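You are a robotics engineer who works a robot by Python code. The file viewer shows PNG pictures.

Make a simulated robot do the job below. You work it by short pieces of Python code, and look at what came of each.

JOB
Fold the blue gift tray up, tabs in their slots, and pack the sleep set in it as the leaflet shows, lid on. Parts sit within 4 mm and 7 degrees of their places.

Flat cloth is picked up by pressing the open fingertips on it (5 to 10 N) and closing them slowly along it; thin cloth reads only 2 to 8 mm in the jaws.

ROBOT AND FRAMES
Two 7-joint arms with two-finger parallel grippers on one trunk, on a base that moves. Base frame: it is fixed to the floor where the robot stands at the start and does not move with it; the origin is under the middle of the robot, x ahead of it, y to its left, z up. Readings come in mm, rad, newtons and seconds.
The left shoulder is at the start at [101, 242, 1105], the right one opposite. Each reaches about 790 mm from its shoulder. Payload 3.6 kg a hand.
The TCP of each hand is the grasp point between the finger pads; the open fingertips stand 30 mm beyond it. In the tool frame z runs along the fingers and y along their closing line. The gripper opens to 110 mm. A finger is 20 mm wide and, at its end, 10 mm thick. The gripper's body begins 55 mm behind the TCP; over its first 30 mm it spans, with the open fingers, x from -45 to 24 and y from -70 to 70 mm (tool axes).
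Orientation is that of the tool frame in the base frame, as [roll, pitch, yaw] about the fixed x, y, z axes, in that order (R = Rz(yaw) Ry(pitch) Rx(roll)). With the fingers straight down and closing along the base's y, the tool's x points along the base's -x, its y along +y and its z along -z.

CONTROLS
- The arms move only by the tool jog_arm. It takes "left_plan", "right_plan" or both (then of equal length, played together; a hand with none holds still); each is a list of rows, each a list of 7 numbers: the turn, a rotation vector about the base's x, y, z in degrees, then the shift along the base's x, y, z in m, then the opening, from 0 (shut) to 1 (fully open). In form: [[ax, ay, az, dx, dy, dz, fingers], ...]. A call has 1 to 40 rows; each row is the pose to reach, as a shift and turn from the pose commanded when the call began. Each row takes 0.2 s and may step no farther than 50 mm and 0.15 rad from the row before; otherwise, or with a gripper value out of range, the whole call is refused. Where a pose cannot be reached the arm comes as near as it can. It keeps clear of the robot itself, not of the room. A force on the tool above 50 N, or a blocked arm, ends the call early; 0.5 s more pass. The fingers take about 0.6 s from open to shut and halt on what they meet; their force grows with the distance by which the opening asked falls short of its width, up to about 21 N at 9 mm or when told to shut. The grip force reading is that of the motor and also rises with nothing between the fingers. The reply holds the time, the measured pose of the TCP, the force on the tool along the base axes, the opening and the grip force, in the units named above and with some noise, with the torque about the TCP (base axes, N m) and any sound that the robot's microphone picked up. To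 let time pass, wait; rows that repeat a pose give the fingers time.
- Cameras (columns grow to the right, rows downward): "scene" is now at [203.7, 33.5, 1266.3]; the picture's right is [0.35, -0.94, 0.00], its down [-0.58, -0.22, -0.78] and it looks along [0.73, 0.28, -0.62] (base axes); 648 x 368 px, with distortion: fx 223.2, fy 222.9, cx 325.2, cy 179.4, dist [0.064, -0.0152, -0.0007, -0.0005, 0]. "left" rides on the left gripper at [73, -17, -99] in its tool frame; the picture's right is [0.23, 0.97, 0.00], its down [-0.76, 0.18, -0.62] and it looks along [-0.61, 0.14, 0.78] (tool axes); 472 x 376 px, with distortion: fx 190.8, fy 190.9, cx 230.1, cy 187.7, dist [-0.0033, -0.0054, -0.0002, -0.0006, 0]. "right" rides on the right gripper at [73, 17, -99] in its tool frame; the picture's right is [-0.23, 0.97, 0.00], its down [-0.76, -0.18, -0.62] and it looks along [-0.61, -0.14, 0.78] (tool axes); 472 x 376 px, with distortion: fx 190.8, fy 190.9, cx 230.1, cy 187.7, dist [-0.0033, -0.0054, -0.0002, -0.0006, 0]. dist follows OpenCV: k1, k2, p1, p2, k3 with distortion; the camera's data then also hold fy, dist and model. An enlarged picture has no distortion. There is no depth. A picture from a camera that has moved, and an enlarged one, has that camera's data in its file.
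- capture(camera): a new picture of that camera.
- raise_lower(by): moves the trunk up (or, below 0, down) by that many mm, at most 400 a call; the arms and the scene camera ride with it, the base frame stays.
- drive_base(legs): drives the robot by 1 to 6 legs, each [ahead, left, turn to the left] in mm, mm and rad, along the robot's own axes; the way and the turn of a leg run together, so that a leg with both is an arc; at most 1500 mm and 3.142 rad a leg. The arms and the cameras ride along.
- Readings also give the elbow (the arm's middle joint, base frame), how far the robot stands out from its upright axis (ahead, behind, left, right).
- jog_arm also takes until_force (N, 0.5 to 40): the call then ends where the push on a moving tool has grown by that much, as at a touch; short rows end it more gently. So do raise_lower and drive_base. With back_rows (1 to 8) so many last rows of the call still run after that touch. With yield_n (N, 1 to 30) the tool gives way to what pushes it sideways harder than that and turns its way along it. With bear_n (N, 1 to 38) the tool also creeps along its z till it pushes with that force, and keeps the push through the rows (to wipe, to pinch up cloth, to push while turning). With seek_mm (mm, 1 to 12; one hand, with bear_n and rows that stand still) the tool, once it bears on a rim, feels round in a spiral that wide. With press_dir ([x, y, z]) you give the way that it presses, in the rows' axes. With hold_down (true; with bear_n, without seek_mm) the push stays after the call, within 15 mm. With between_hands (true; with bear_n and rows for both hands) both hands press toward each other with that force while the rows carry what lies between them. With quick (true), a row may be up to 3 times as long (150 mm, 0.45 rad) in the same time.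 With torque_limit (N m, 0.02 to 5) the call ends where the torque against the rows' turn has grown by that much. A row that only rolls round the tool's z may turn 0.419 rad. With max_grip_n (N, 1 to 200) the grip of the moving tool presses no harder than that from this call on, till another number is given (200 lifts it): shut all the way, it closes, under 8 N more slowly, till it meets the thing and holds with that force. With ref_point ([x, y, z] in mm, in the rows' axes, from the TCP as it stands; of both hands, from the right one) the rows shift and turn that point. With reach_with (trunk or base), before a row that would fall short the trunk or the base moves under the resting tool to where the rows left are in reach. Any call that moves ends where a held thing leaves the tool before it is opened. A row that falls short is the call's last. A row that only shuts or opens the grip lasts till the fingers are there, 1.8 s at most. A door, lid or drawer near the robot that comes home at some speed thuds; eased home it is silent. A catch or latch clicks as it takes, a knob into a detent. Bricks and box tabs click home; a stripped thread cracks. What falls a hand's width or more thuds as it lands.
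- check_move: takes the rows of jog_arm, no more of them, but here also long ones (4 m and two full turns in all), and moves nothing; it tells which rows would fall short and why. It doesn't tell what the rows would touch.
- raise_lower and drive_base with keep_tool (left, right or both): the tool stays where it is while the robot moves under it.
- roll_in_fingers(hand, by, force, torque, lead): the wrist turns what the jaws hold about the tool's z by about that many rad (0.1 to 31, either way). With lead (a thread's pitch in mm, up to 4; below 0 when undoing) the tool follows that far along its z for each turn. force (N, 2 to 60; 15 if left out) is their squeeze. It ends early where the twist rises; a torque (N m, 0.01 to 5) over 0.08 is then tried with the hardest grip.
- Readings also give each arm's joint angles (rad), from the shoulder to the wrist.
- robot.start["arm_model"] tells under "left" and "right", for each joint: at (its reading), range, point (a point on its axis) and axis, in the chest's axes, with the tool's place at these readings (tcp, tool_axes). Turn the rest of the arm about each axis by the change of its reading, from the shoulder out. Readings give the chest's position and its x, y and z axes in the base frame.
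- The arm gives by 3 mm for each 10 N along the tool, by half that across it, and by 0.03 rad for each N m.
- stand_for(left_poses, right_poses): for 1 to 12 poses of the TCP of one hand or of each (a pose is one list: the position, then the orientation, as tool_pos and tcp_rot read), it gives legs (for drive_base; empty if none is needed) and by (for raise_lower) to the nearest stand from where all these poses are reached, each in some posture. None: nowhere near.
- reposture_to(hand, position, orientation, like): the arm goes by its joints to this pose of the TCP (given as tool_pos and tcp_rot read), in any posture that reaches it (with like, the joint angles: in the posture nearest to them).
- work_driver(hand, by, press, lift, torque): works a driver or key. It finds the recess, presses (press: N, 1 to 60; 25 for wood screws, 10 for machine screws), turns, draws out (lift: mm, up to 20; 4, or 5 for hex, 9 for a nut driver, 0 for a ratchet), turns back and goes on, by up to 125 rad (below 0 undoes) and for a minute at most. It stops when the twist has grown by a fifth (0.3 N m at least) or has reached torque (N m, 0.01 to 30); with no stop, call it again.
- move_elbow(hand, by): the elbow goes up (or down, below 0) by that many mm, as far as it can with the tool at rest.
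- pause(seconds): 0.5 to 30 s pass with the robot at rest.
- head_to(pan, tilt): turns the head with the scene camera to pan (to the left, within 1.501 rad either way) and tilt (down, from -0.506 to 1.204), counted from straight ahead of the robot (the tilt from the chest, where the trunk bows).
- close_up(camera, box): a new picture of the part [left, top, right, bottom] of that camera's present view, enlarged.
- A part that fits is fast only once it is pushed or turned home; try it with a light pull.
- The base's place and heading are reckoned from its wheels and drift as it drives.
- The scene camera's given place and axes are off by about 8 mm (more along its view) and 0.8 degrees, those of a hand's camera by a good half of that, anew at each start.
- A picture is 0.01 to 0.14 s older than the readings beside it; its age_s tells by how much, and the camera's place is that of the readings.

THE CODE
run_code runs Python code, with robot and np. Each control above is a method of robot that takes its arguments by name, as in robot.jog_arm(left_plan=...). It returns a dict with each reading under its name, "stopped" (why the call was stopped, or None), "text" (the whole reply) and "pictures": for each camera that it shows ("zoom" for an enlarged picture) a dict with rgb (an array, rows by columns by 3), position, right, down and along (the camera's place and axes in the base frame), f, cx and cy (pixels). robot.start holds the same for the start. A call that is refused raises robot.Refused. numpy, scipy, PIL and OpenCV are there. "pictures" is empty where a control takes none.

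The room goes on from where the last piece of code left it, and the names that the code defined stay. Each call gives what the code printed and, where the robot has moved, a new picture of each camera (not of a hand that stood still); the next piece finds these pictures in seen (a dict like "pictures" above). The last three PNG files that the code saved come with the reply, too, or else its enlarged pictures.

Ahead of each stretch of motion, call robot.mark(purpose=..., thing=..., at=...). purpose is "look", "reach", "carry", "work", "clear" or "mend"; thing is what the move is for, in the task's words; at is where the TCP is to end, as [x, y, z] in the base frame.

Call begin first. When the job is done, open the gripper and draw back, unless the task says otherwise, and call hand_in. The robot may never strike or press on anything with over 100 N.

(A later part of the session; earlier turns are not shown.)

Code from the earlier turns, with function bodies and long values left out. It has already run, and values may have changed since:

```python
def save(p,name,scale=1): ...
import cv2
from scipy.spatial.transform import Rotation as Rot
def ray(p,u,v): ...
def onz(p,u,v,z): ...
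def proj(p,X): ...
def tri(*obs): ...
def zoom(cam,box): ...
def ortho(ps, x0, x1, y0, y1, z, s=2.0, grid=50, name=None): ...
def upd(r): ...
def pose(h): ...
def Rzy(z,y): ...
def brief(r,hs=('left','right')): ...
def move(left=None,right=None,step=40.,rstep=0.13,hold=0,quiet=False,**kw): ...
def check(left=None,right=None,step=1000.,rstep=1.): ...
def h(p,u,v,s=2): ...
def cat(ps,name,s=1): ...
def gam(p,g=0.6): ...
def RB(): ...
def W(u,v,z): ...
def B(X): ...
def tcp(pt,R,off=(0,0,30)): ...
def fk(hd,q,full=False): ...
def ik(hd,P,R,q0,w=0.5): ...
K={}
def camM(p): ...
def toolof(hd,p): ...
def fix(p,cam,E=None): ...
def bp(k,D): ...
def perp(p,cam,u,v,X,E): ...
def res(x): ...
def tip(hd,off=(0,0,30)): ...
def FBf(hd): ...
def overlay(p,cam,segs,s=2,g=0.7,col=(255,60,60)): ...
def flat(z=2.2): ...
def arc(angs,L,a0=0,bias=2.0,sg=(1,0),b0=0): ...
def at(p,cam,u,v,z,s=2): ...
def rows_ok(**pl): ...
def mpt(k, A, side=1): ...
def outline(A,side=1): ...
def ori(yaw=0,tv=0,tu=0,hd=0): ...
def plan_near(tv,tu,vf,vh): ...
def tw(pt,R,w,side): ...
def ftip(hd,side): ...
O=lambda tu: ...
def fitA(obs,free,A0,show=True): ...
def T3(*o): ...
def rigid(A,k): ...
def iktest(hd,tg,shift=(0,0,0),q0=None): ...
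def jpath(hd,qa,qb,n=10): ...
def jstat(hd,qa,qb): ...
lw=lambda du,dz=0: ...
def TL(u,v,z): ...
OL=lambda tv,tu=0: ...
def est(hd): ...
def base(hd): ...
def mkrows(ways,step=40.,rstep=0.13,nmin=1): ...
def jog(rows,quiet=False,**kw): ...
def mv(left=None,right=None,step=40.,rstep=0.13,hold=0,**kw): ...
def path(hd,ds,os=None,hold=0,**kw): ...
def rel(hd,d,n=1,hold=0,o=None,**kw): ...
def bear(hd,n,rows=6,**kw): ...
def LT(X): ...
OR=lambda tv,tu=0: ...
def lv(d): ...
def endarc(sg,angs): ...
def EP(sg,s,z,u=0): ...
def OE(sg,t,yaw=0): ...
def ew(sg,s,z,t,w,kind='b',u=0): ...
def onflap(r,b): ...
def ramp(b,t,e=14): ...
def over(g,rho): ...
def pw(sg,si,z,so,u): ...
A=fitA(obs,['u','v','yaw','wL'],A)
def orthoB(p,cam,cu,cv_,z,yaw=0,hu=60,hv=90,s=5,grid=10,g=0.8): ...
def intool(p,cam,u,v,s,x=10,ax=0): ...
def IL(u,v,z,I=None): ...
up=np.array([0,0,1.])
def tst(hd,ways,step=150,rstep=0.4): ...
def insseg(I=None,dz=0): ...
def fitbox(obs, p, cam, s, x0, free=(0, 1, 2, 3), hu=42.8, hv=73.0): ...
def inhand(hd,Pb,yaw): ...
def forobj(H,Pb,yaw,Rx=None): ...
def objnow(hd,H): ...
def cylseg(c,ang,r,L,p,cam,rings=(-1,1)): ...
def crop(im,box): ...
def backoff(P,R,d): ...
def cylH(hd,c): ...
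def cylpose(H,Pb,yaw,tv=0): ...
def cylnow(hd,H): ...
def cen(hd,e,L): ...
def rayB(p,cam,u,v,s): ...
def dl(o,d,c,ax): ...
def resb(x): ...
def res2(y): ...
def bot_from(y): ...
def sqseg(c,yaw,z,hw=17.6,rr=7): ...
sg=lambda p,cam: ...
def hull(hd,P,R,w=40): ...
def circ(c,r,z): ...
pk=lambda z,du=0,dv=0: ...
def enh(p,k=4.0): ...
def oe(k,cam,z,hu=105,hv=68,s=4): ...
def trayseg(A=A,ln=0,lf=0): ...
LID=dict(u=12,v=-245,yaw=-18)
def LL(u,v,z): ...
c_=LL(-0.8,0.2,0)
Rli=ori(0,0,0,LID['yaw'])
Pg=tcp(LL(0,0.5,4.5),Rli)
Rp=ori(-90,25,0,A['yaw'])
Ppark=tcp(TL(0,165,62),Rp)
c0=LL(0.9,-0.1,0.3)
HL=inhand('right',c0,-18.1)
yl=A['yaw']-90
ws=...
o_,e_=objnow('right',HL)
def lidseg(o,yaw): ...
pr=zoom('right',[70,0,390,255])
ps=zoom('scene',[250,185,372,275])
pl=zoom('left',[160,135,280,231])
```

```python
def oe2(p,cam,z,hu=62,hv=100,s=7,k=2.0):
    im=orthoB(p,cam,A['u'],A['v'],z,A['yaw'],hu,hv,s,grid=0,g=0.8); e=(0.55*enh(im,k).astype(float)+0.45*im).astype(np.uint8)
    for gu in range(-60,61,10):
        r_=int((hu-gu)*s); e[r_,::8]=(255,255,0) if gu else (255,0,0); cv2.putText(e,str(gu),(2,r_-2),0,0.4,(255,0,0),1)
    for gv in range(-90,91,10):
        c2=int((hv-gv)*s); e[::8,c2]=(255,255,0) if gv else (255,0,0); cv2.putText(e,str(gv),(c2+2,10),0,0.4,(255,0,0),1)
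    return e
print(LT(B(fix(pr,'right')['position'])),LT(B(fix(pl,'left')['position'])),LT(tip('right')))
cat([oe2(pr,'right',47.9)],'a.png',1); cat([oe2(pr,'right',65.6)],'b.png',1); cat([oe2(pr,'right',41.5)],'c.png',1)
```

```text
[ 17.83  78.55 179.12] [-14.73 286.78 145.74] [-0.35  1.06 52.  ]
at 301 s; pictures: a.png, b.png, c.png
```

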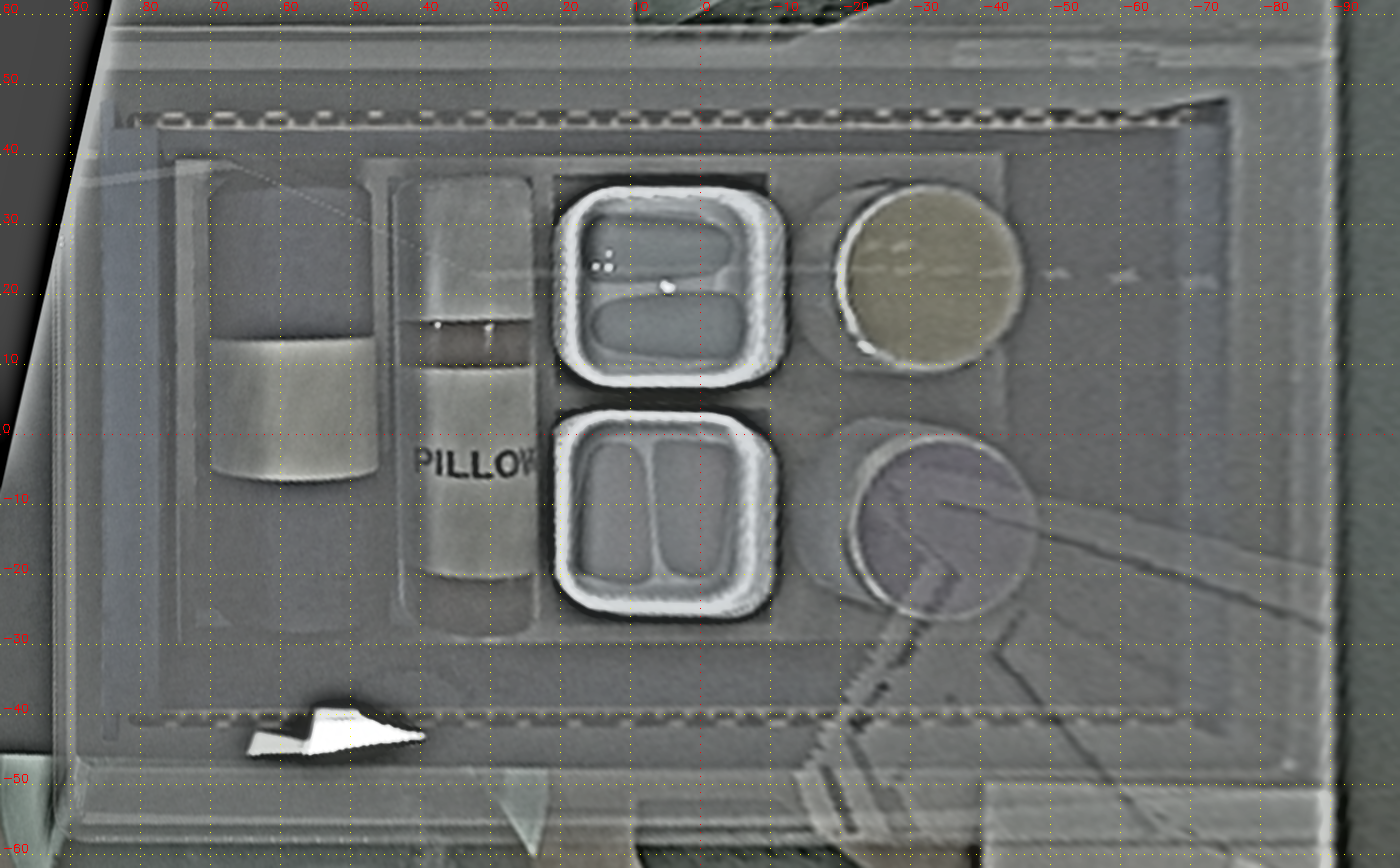

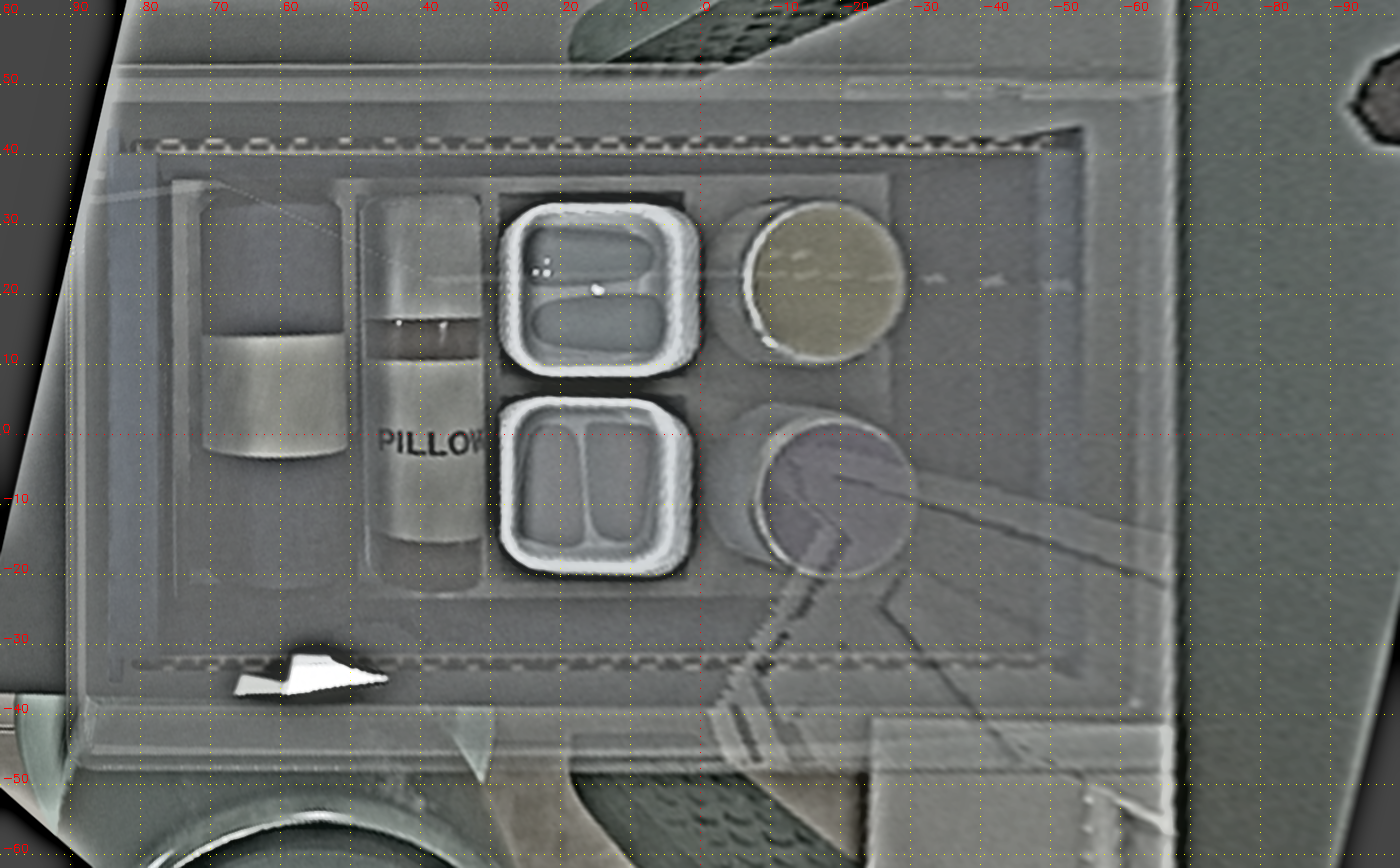

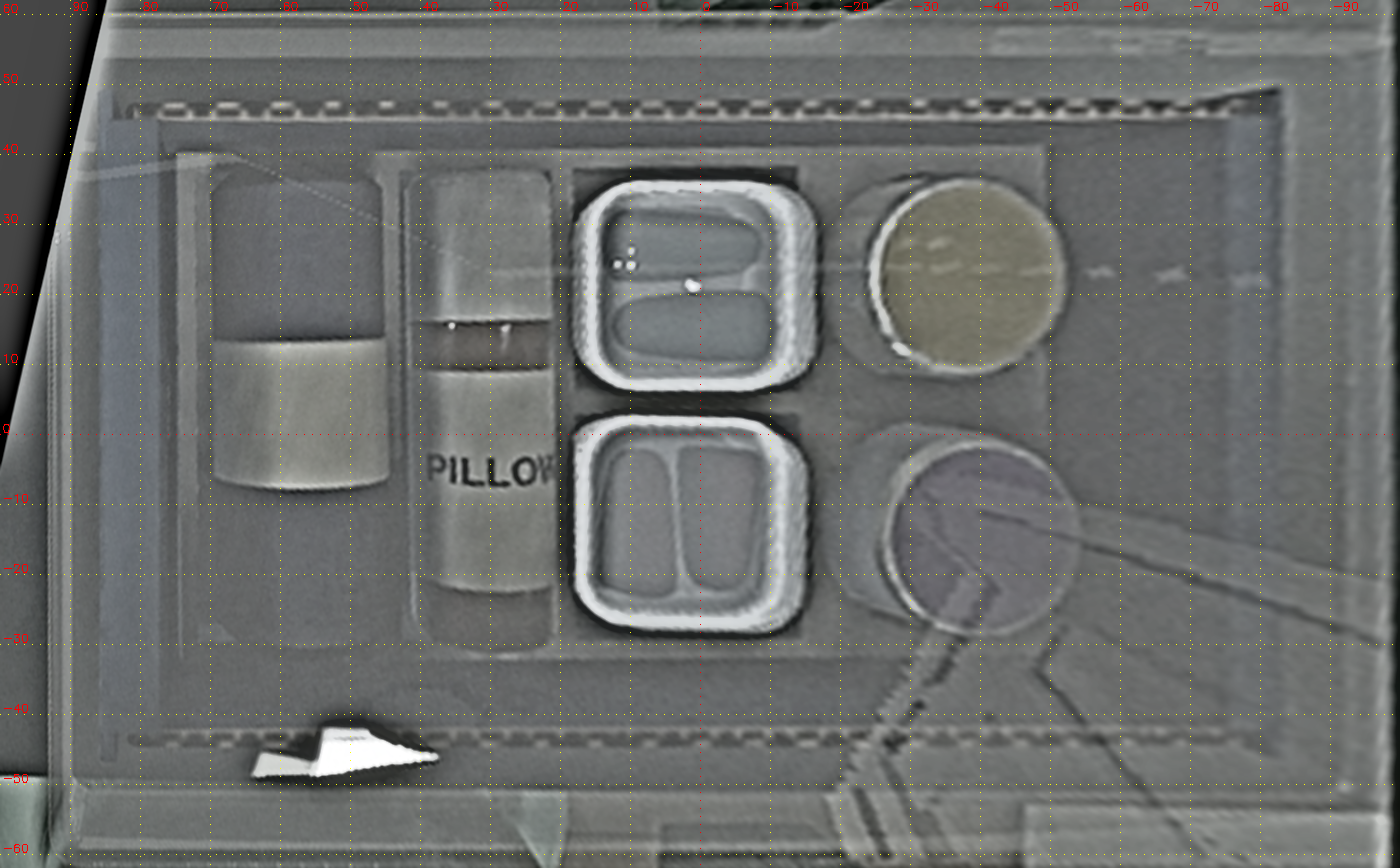

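```python
tg=np.array([o_[0]-0.9,o_[1]-1.4,0])
ws=[forobj(HL,tg+[0,0,z],yl) for z in(45,22)]
robot.mark(purpose='carry',thing='clear lid onto the tray',at=list(map(float,ws[-1][0])))
r=mv(right=[(*w,92) for w in ws],step=[1.5,2.3],until_force=5)
o_,e_=objnow('right',HL); print(o_,e_,r.get('heard'))
pr=zoom('right',[70,0,390,255]); ps=zoom('scene',[250,185,372,275]); pl=zoom('left',[160,135,280,231])
cat([gam(ps,0.6)],'b.png',2.2)
cat([gam(pl,0.6),gam(pr,0.6)],'c.png',1.8)
```

```text
t=303.8 stopped=stopped in row 13 (right hand): the force on the tool changed by as much as was asked; the commanded pose now lies on the row's line, as far along as the tool got
  right p=[564.6 409.6 891.8] rot=[-179.9   -0.2  100. ] F=[ 0.3 -0.8  1.6] T=[-0.02, -0.05, 0.02] w=102.4 g=20.8
  right joints allow a turn about the tool's z of: [4.014, -2.443] | stopped in row 13 (right hand): the force on the tool changed by as much as was asked; the commanded pose now lies on the row's line, as far along as the tool got
[-17.51  10.23  27.7 ] [  0.17   0.23 -88.52] None
at 304 s; pictures: scene, right, b.png, c.png
```

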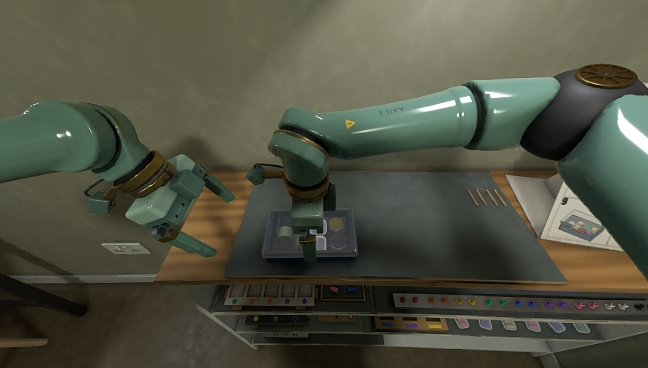

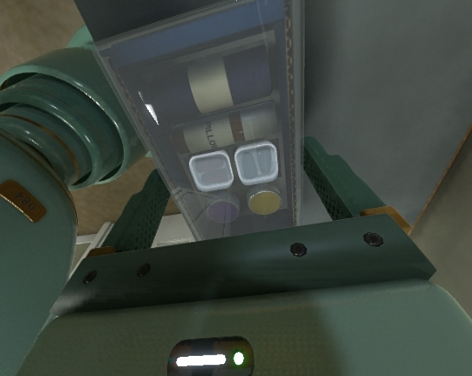

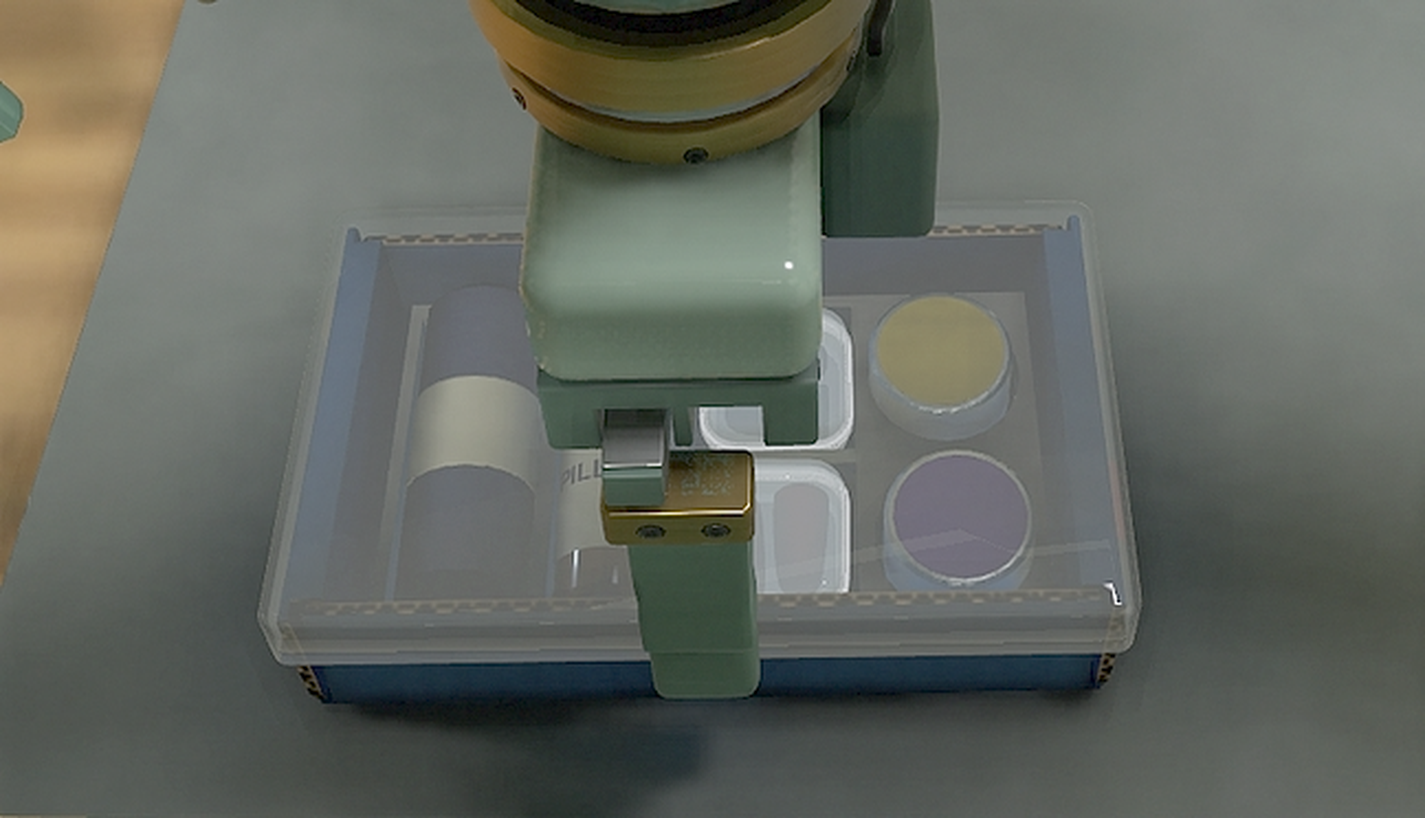

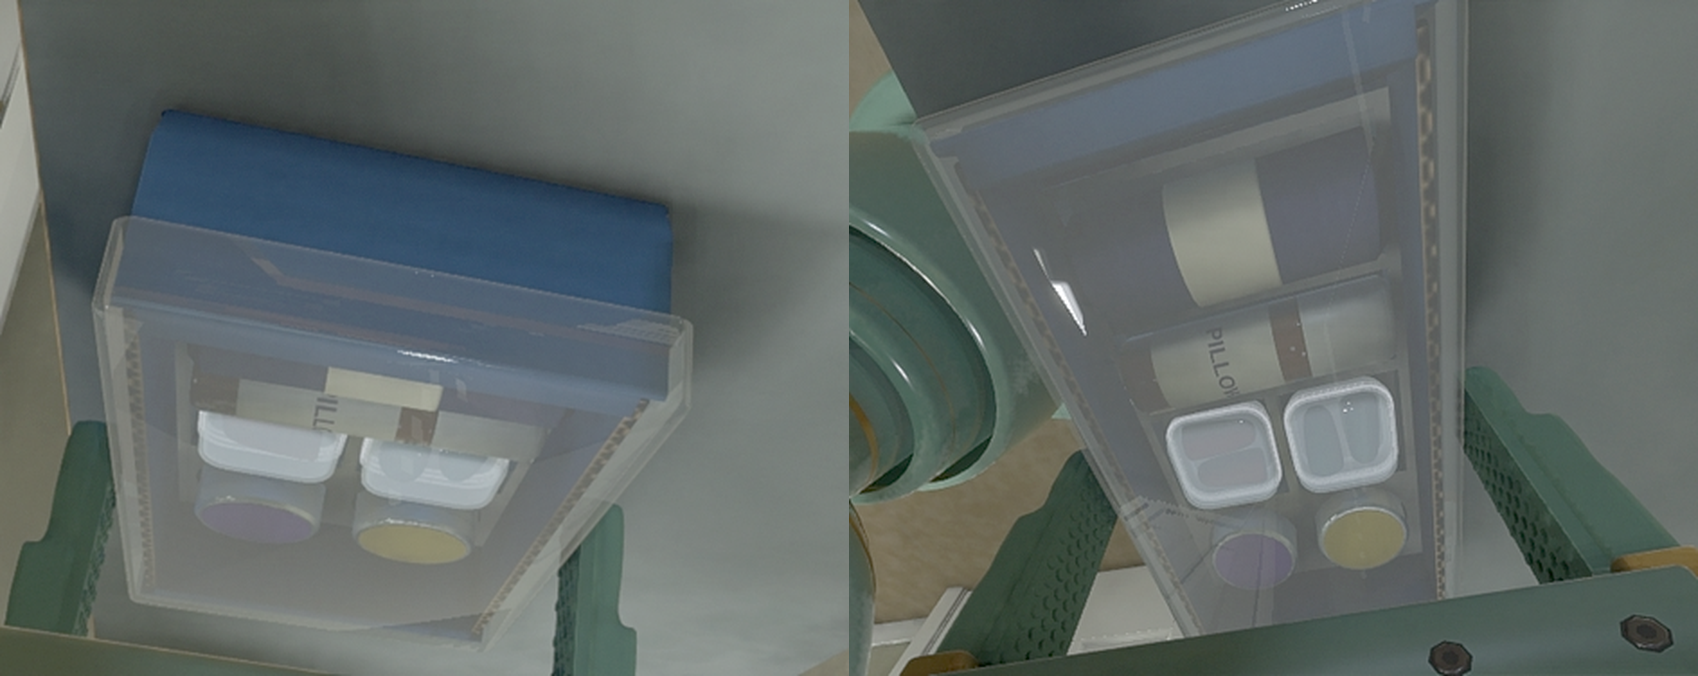

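```python
robot.mark(purpose='work',thing='clear lid, press home',at=list(map(float,pose('right')[0]-1*up)))
r=rel('right',(-0.5,0,-5.5),n=3,hold=2)
o_,e_=objnow('right',HL); print(o_,e_,r.get('heard'),r.get('right_mean force'))
ps=zoom('scene',[250,185,372,275]); pl=zoom('left',[160,135,280,231])
cat([gam(ps,0.6)],'b.png',2.2)
cat([gam(pl,0.6)],'c.png',2.4)
```

```text
t=304.8 stopped=None
  right p=[564.3 409.7 891.6] rot=[-179.9   -0.2  100. ] F=[ 2.  -1.6 14.3] T=[-0.09, 0.01, 0.0] w=102.4 g=20.6
  right joints allow a turn about the tool's z of: [4.014, -2.443]
[-17.8   10.37  27.5 ] [  0.17   0.23 -88.52] None [1.69, -1.11, 13.45]
at 305 s; pictures: scene, b.png, c.png
```

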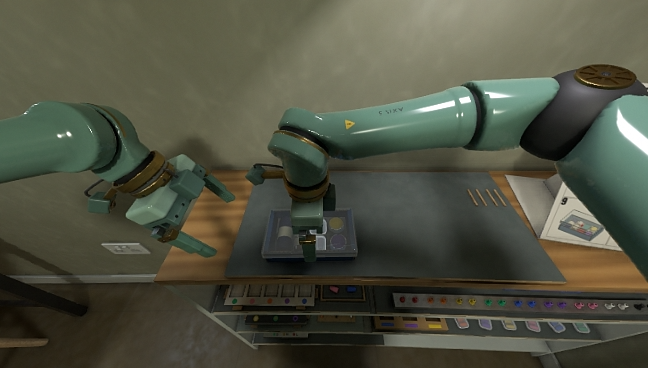

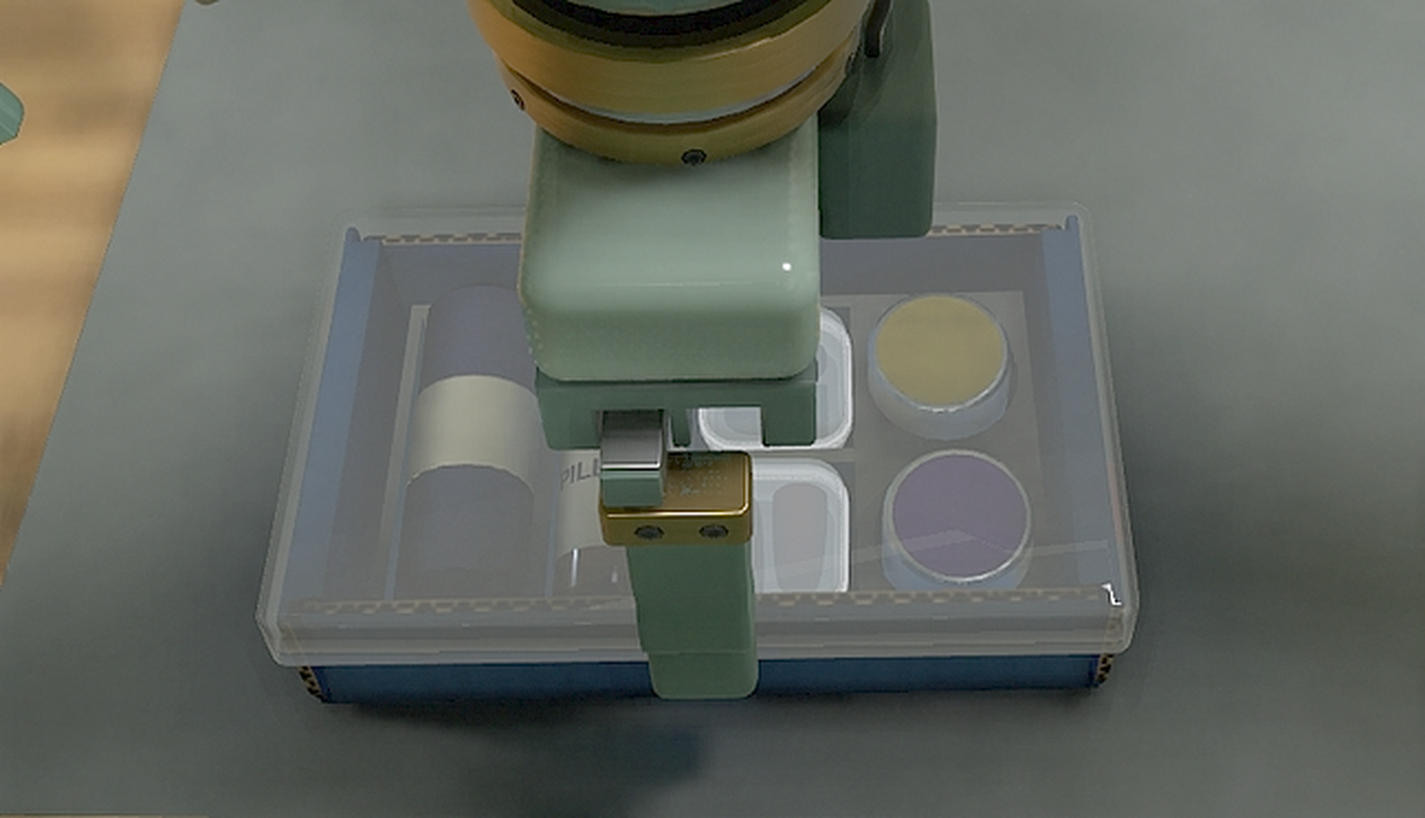

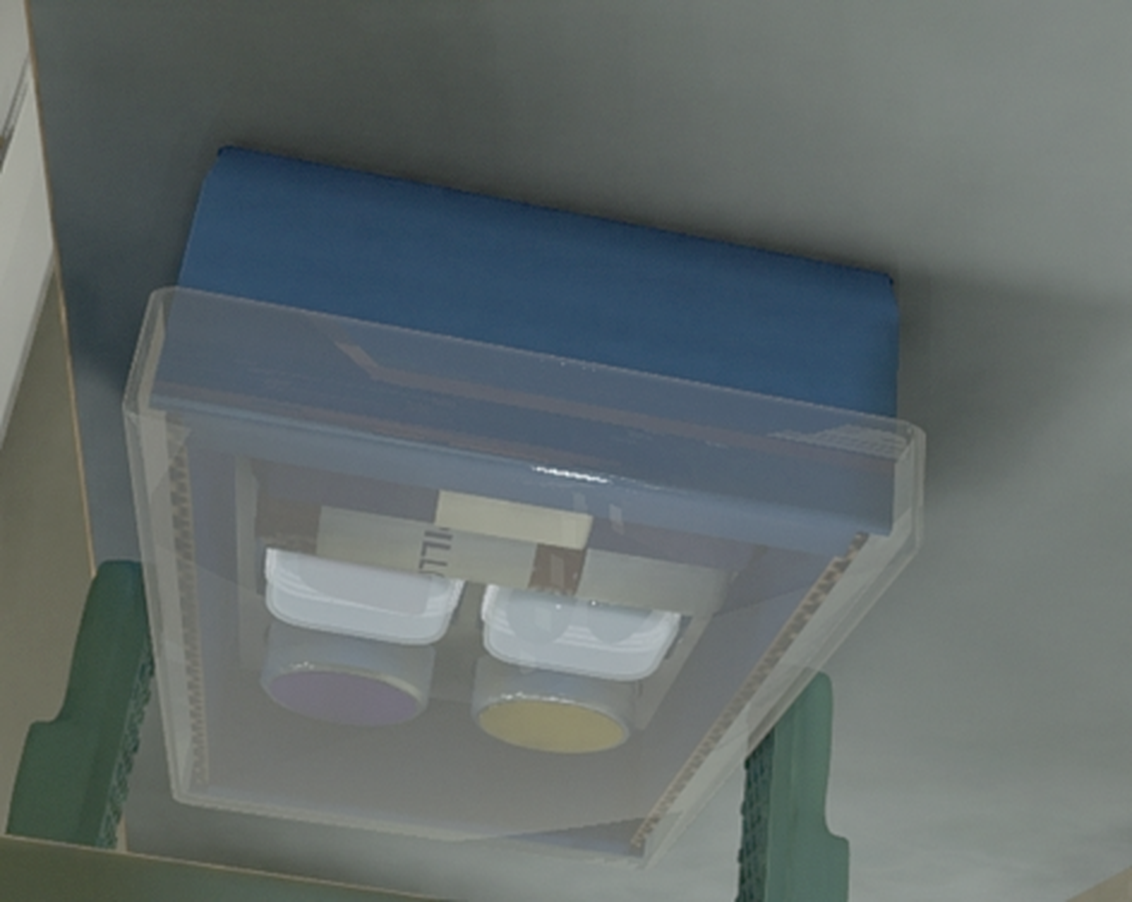

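```python
r=rel('right',(0,0,-4.5),n=2,hold=2)
print(objnow('right',HL),r.get('heard'),r.get('right_mean force'))
robot.mark(purpose='work',thing='clear lid, light pull to check',at=list(map(float,pose('right')[0]+3*up)))
r=rel('right',(0,0,13),n=4,hold=3)
print(objnow('right',HL),r.get('heard'),r.get('right_mean force'))
pl2=zoom('left',[160,135,280,231]); ps2=zoom('scene',[250,185,372,275])
cat([gam(pl,0.6),gam(pl2,0.6)],'c.png',1.8); cat([gam(ps2,0.6)],'b.png',2.2)
```

```text
t=305.7 stopped=None
  right p=[563.3 409.9 890.2] rot=[-180.    -0.2  100. ] F=[ 2.3 -0.6 21.8] T=[-0.09, 0.06, 0.01] w=102.4 g=21.1
  right joints allow a turn about the tool's z of: [4.014, -2.443]
(array([-18.69,  10.71,  26.1 ]), array([  0.29,   0.23, -88.52])) None [2.18, -0.02, 21.78]
t=307.2 stopped=None
  right p=[562.6 409.4 893.7] rot=[-179.9   -0.1  100.1] F=[-1.3  0.2 -0.2] T=[-0.01, 0.03, 0.02] w=102.1 g=20.9
  right joints allow a turn about the tool's z of: [4.014, -2.443]
(array([-19.52,  10.28,  29.6 ]), array([  0.17,   0.17, -88.4 ])) None [-0.18, 0.08, -0.49]
at 307 s; pictures: scene, c.png, b.png
```

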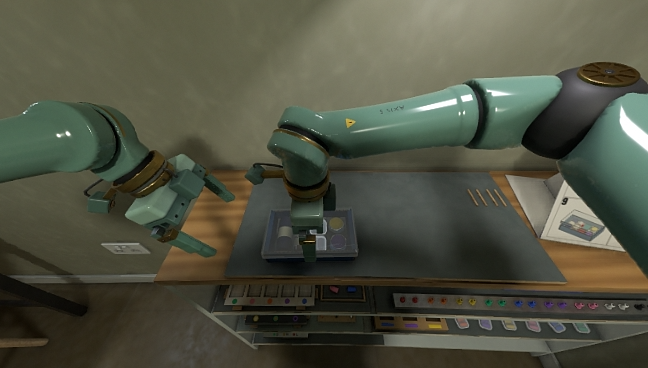

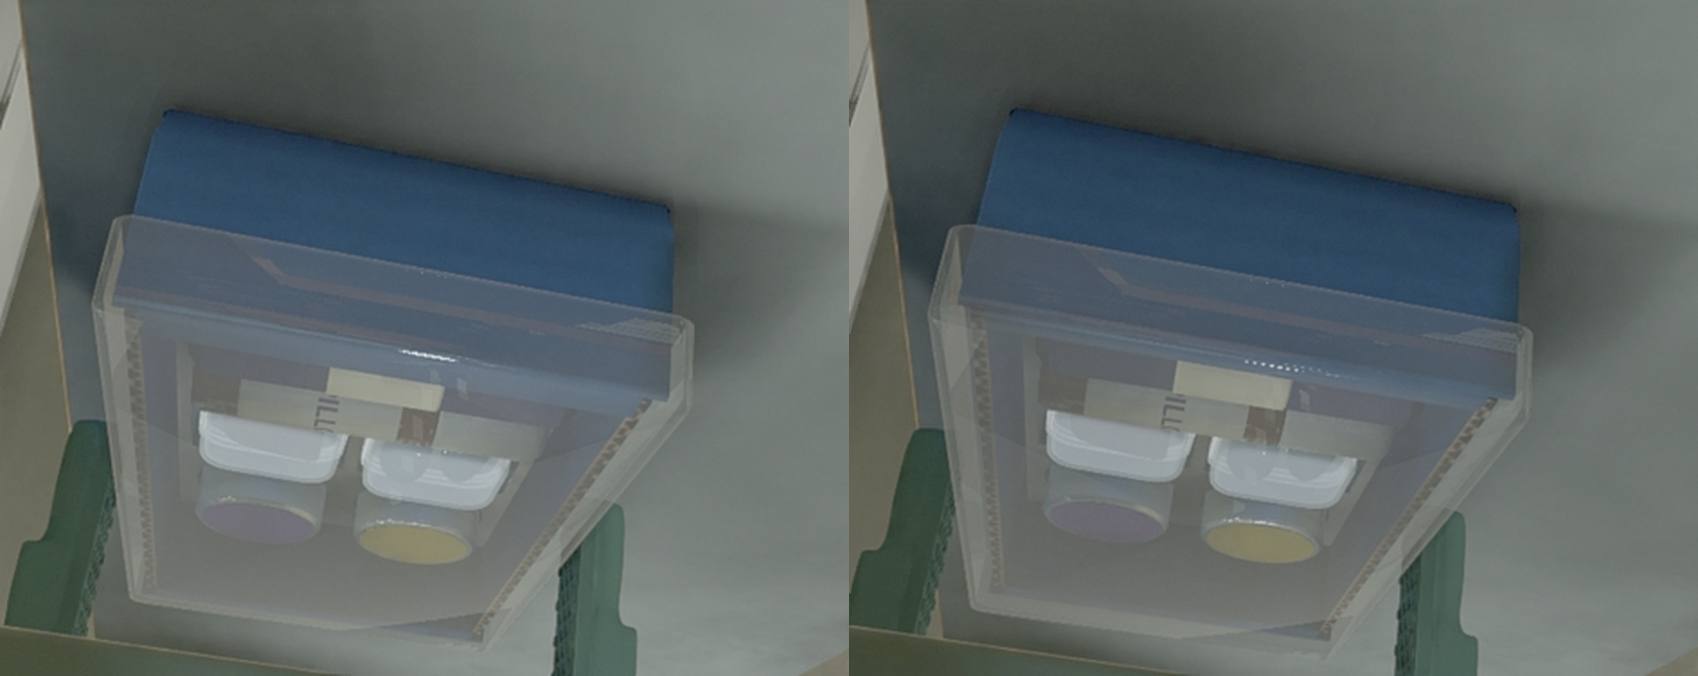

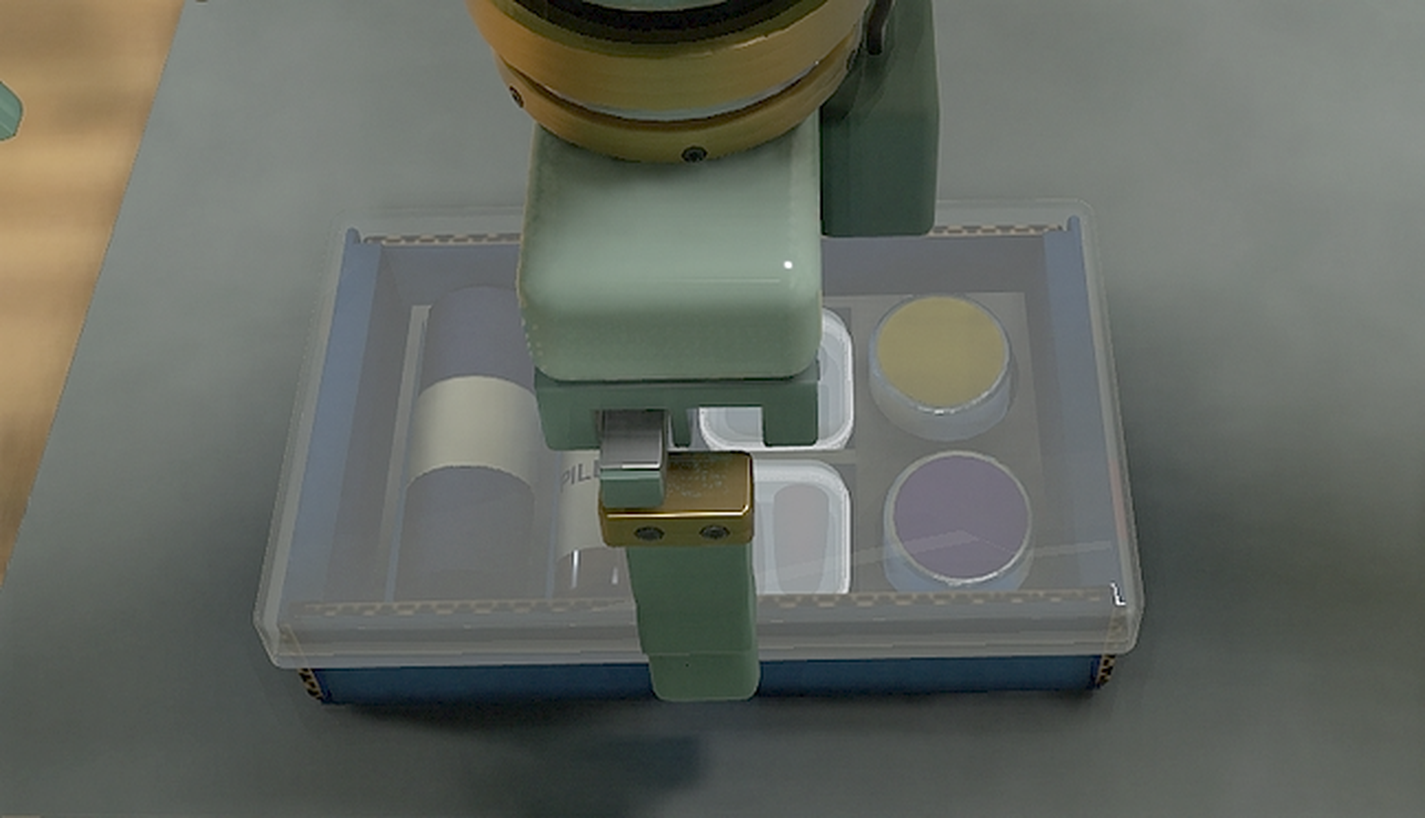

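```python
robot.mark(purpose='work',thing='clear lid, press home',at=list(map(float,pose('right')[0]-3*up)))
r=rel('right',(0,0,-7),n=3,hold=2)
print(objnow('right',HL),r.get('right_mean force'))
pr0,Rr0=pose('right')
Pend=tcp((-30,-170,130),ori(-75,0,0,0))
robot.mark(purpose='clear',thing='clear lid',at=list(map(float,Pend)))
r=path('right',[(0,0,2.5),(0,0,3.5),(0,0,3.5)],[104,110,110])
pr0,Rr0=base('right')
r=mv(right=[(pr0+8*up,Rr0,110),(pr0+45*up,Rr0,110),(Pend,ori(-75,0,0,0),110)],step=[8,19,36])
ps=zoom('scene',[254,192,368,274]); pl=zoom('left',[160,135,280,231]); K['s_fin']=ps
cat([gam(ps,0.65)],'a.png',2.2); cat([gam(pl,0.6)],'b.png',2.4)
cat([oe2(ps,'scene',45.2,k=1.5)],'c.png',1)
```

```text
t=308.3 stopped=None
  right p=[561.1 408.3 890.1] rot=[-180.    -0.2  100.1] F=[-0.1 -1.5  9.6] T=[0.04, 0.03, 0.01] w=102.1 g=20.6
  right joints allow a turn about the tool's z of: [4.014, -2.618]
(array([-21.09,   9.44,  26.  ]), array([  0.29,   0.23, -88.4 ])) [1.41, -0.75, 8.65]
t=309.1 stopped=None
  right p=[561.5 408.6 890.4] rot=[-179.9   -0.2  100. ] F=[-1.  -0.3  0.1] T=[0.03, 0.02, 0.0] w=110.1 g=0.1
  right joints allow a turn about the tool's z of: [4.014, -2.443]
t=311.5 stopped=None
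  right p=[576.4 230.5 988.9] rot=[-179.9   -0.2  113.2] F=[ 1.1  0.7 -0.6] T=[0.01, 0.03, -0.01] w=110.1 g=0.0
  right joints allow a turn about the tool's z of: [4.538, -1.92]
at 312 s; pictures: scene, right, a.png, b.png, c.png
```

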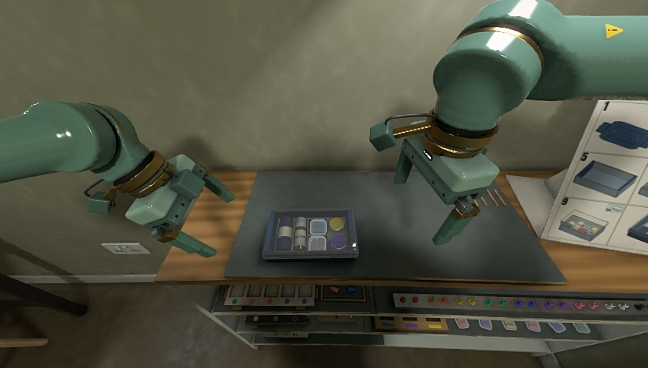

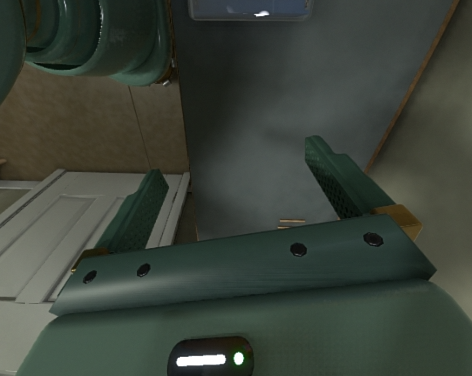

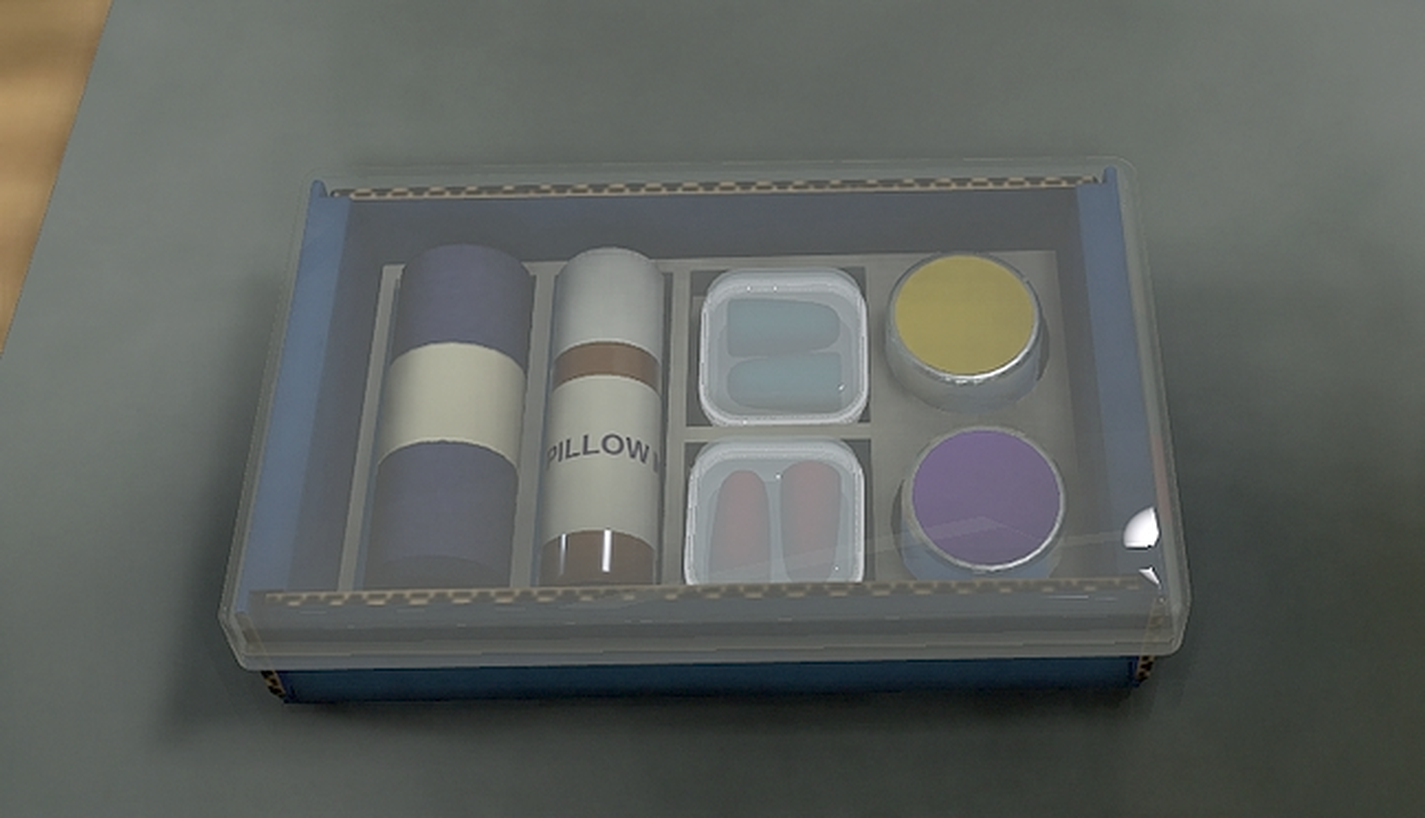

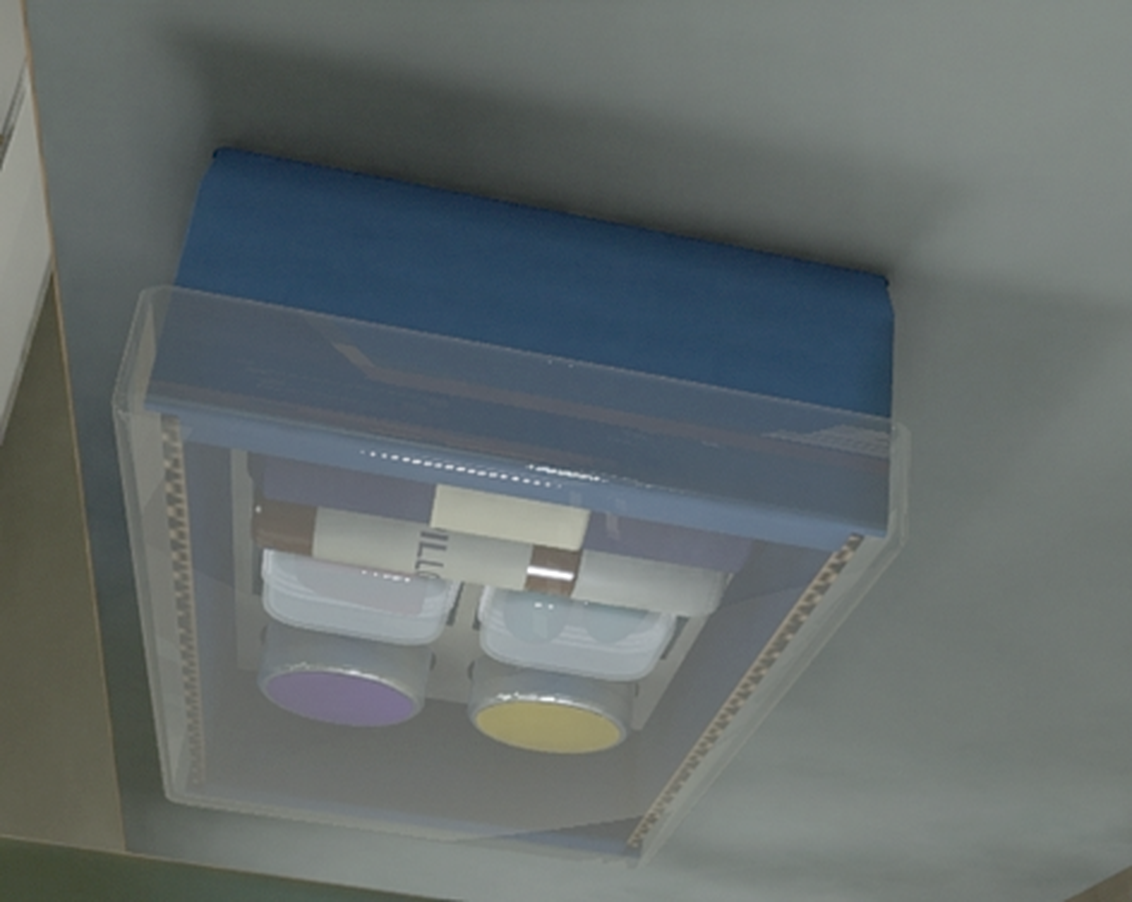

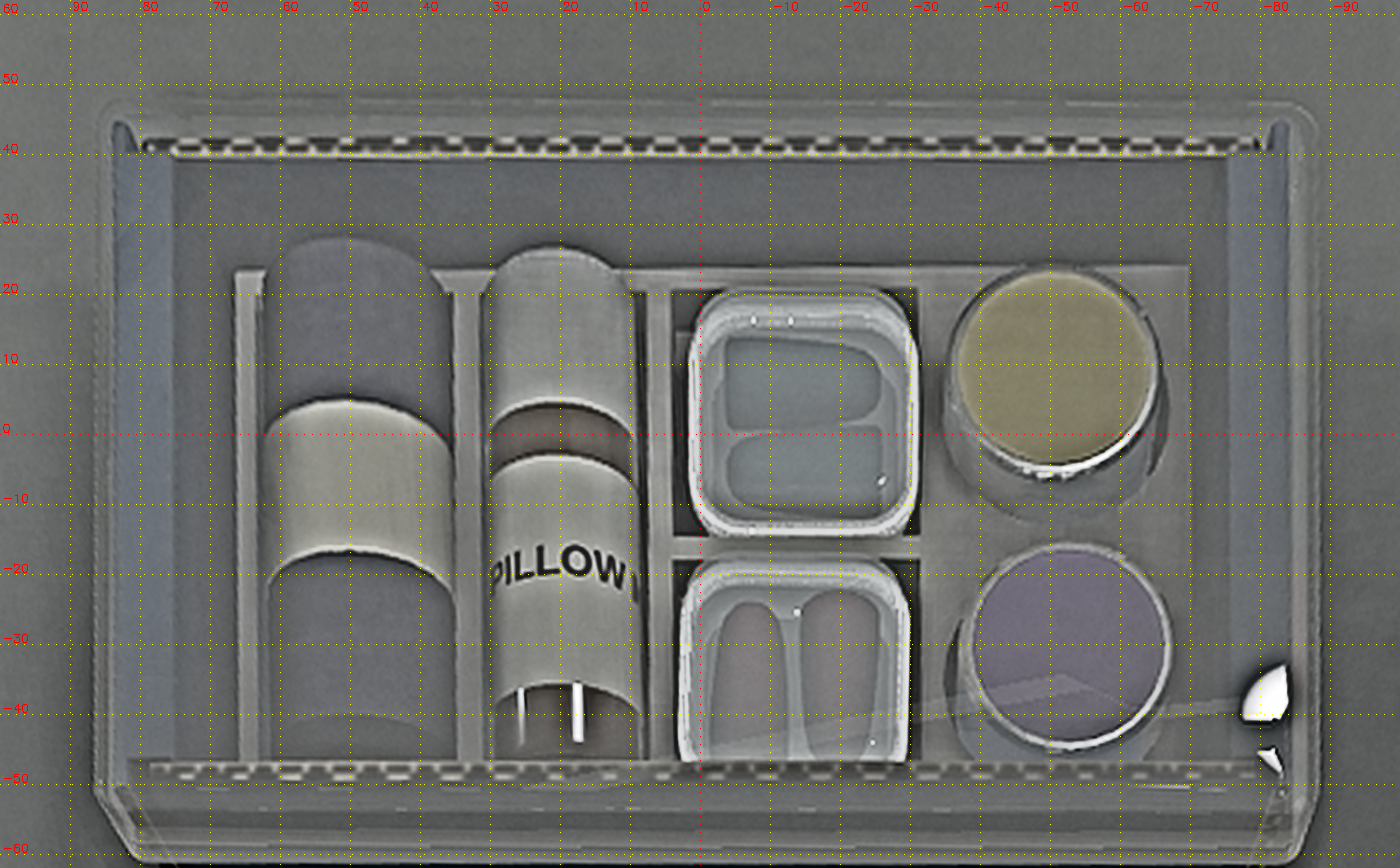

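Request:
hand_in()

```text
Handed in.
```

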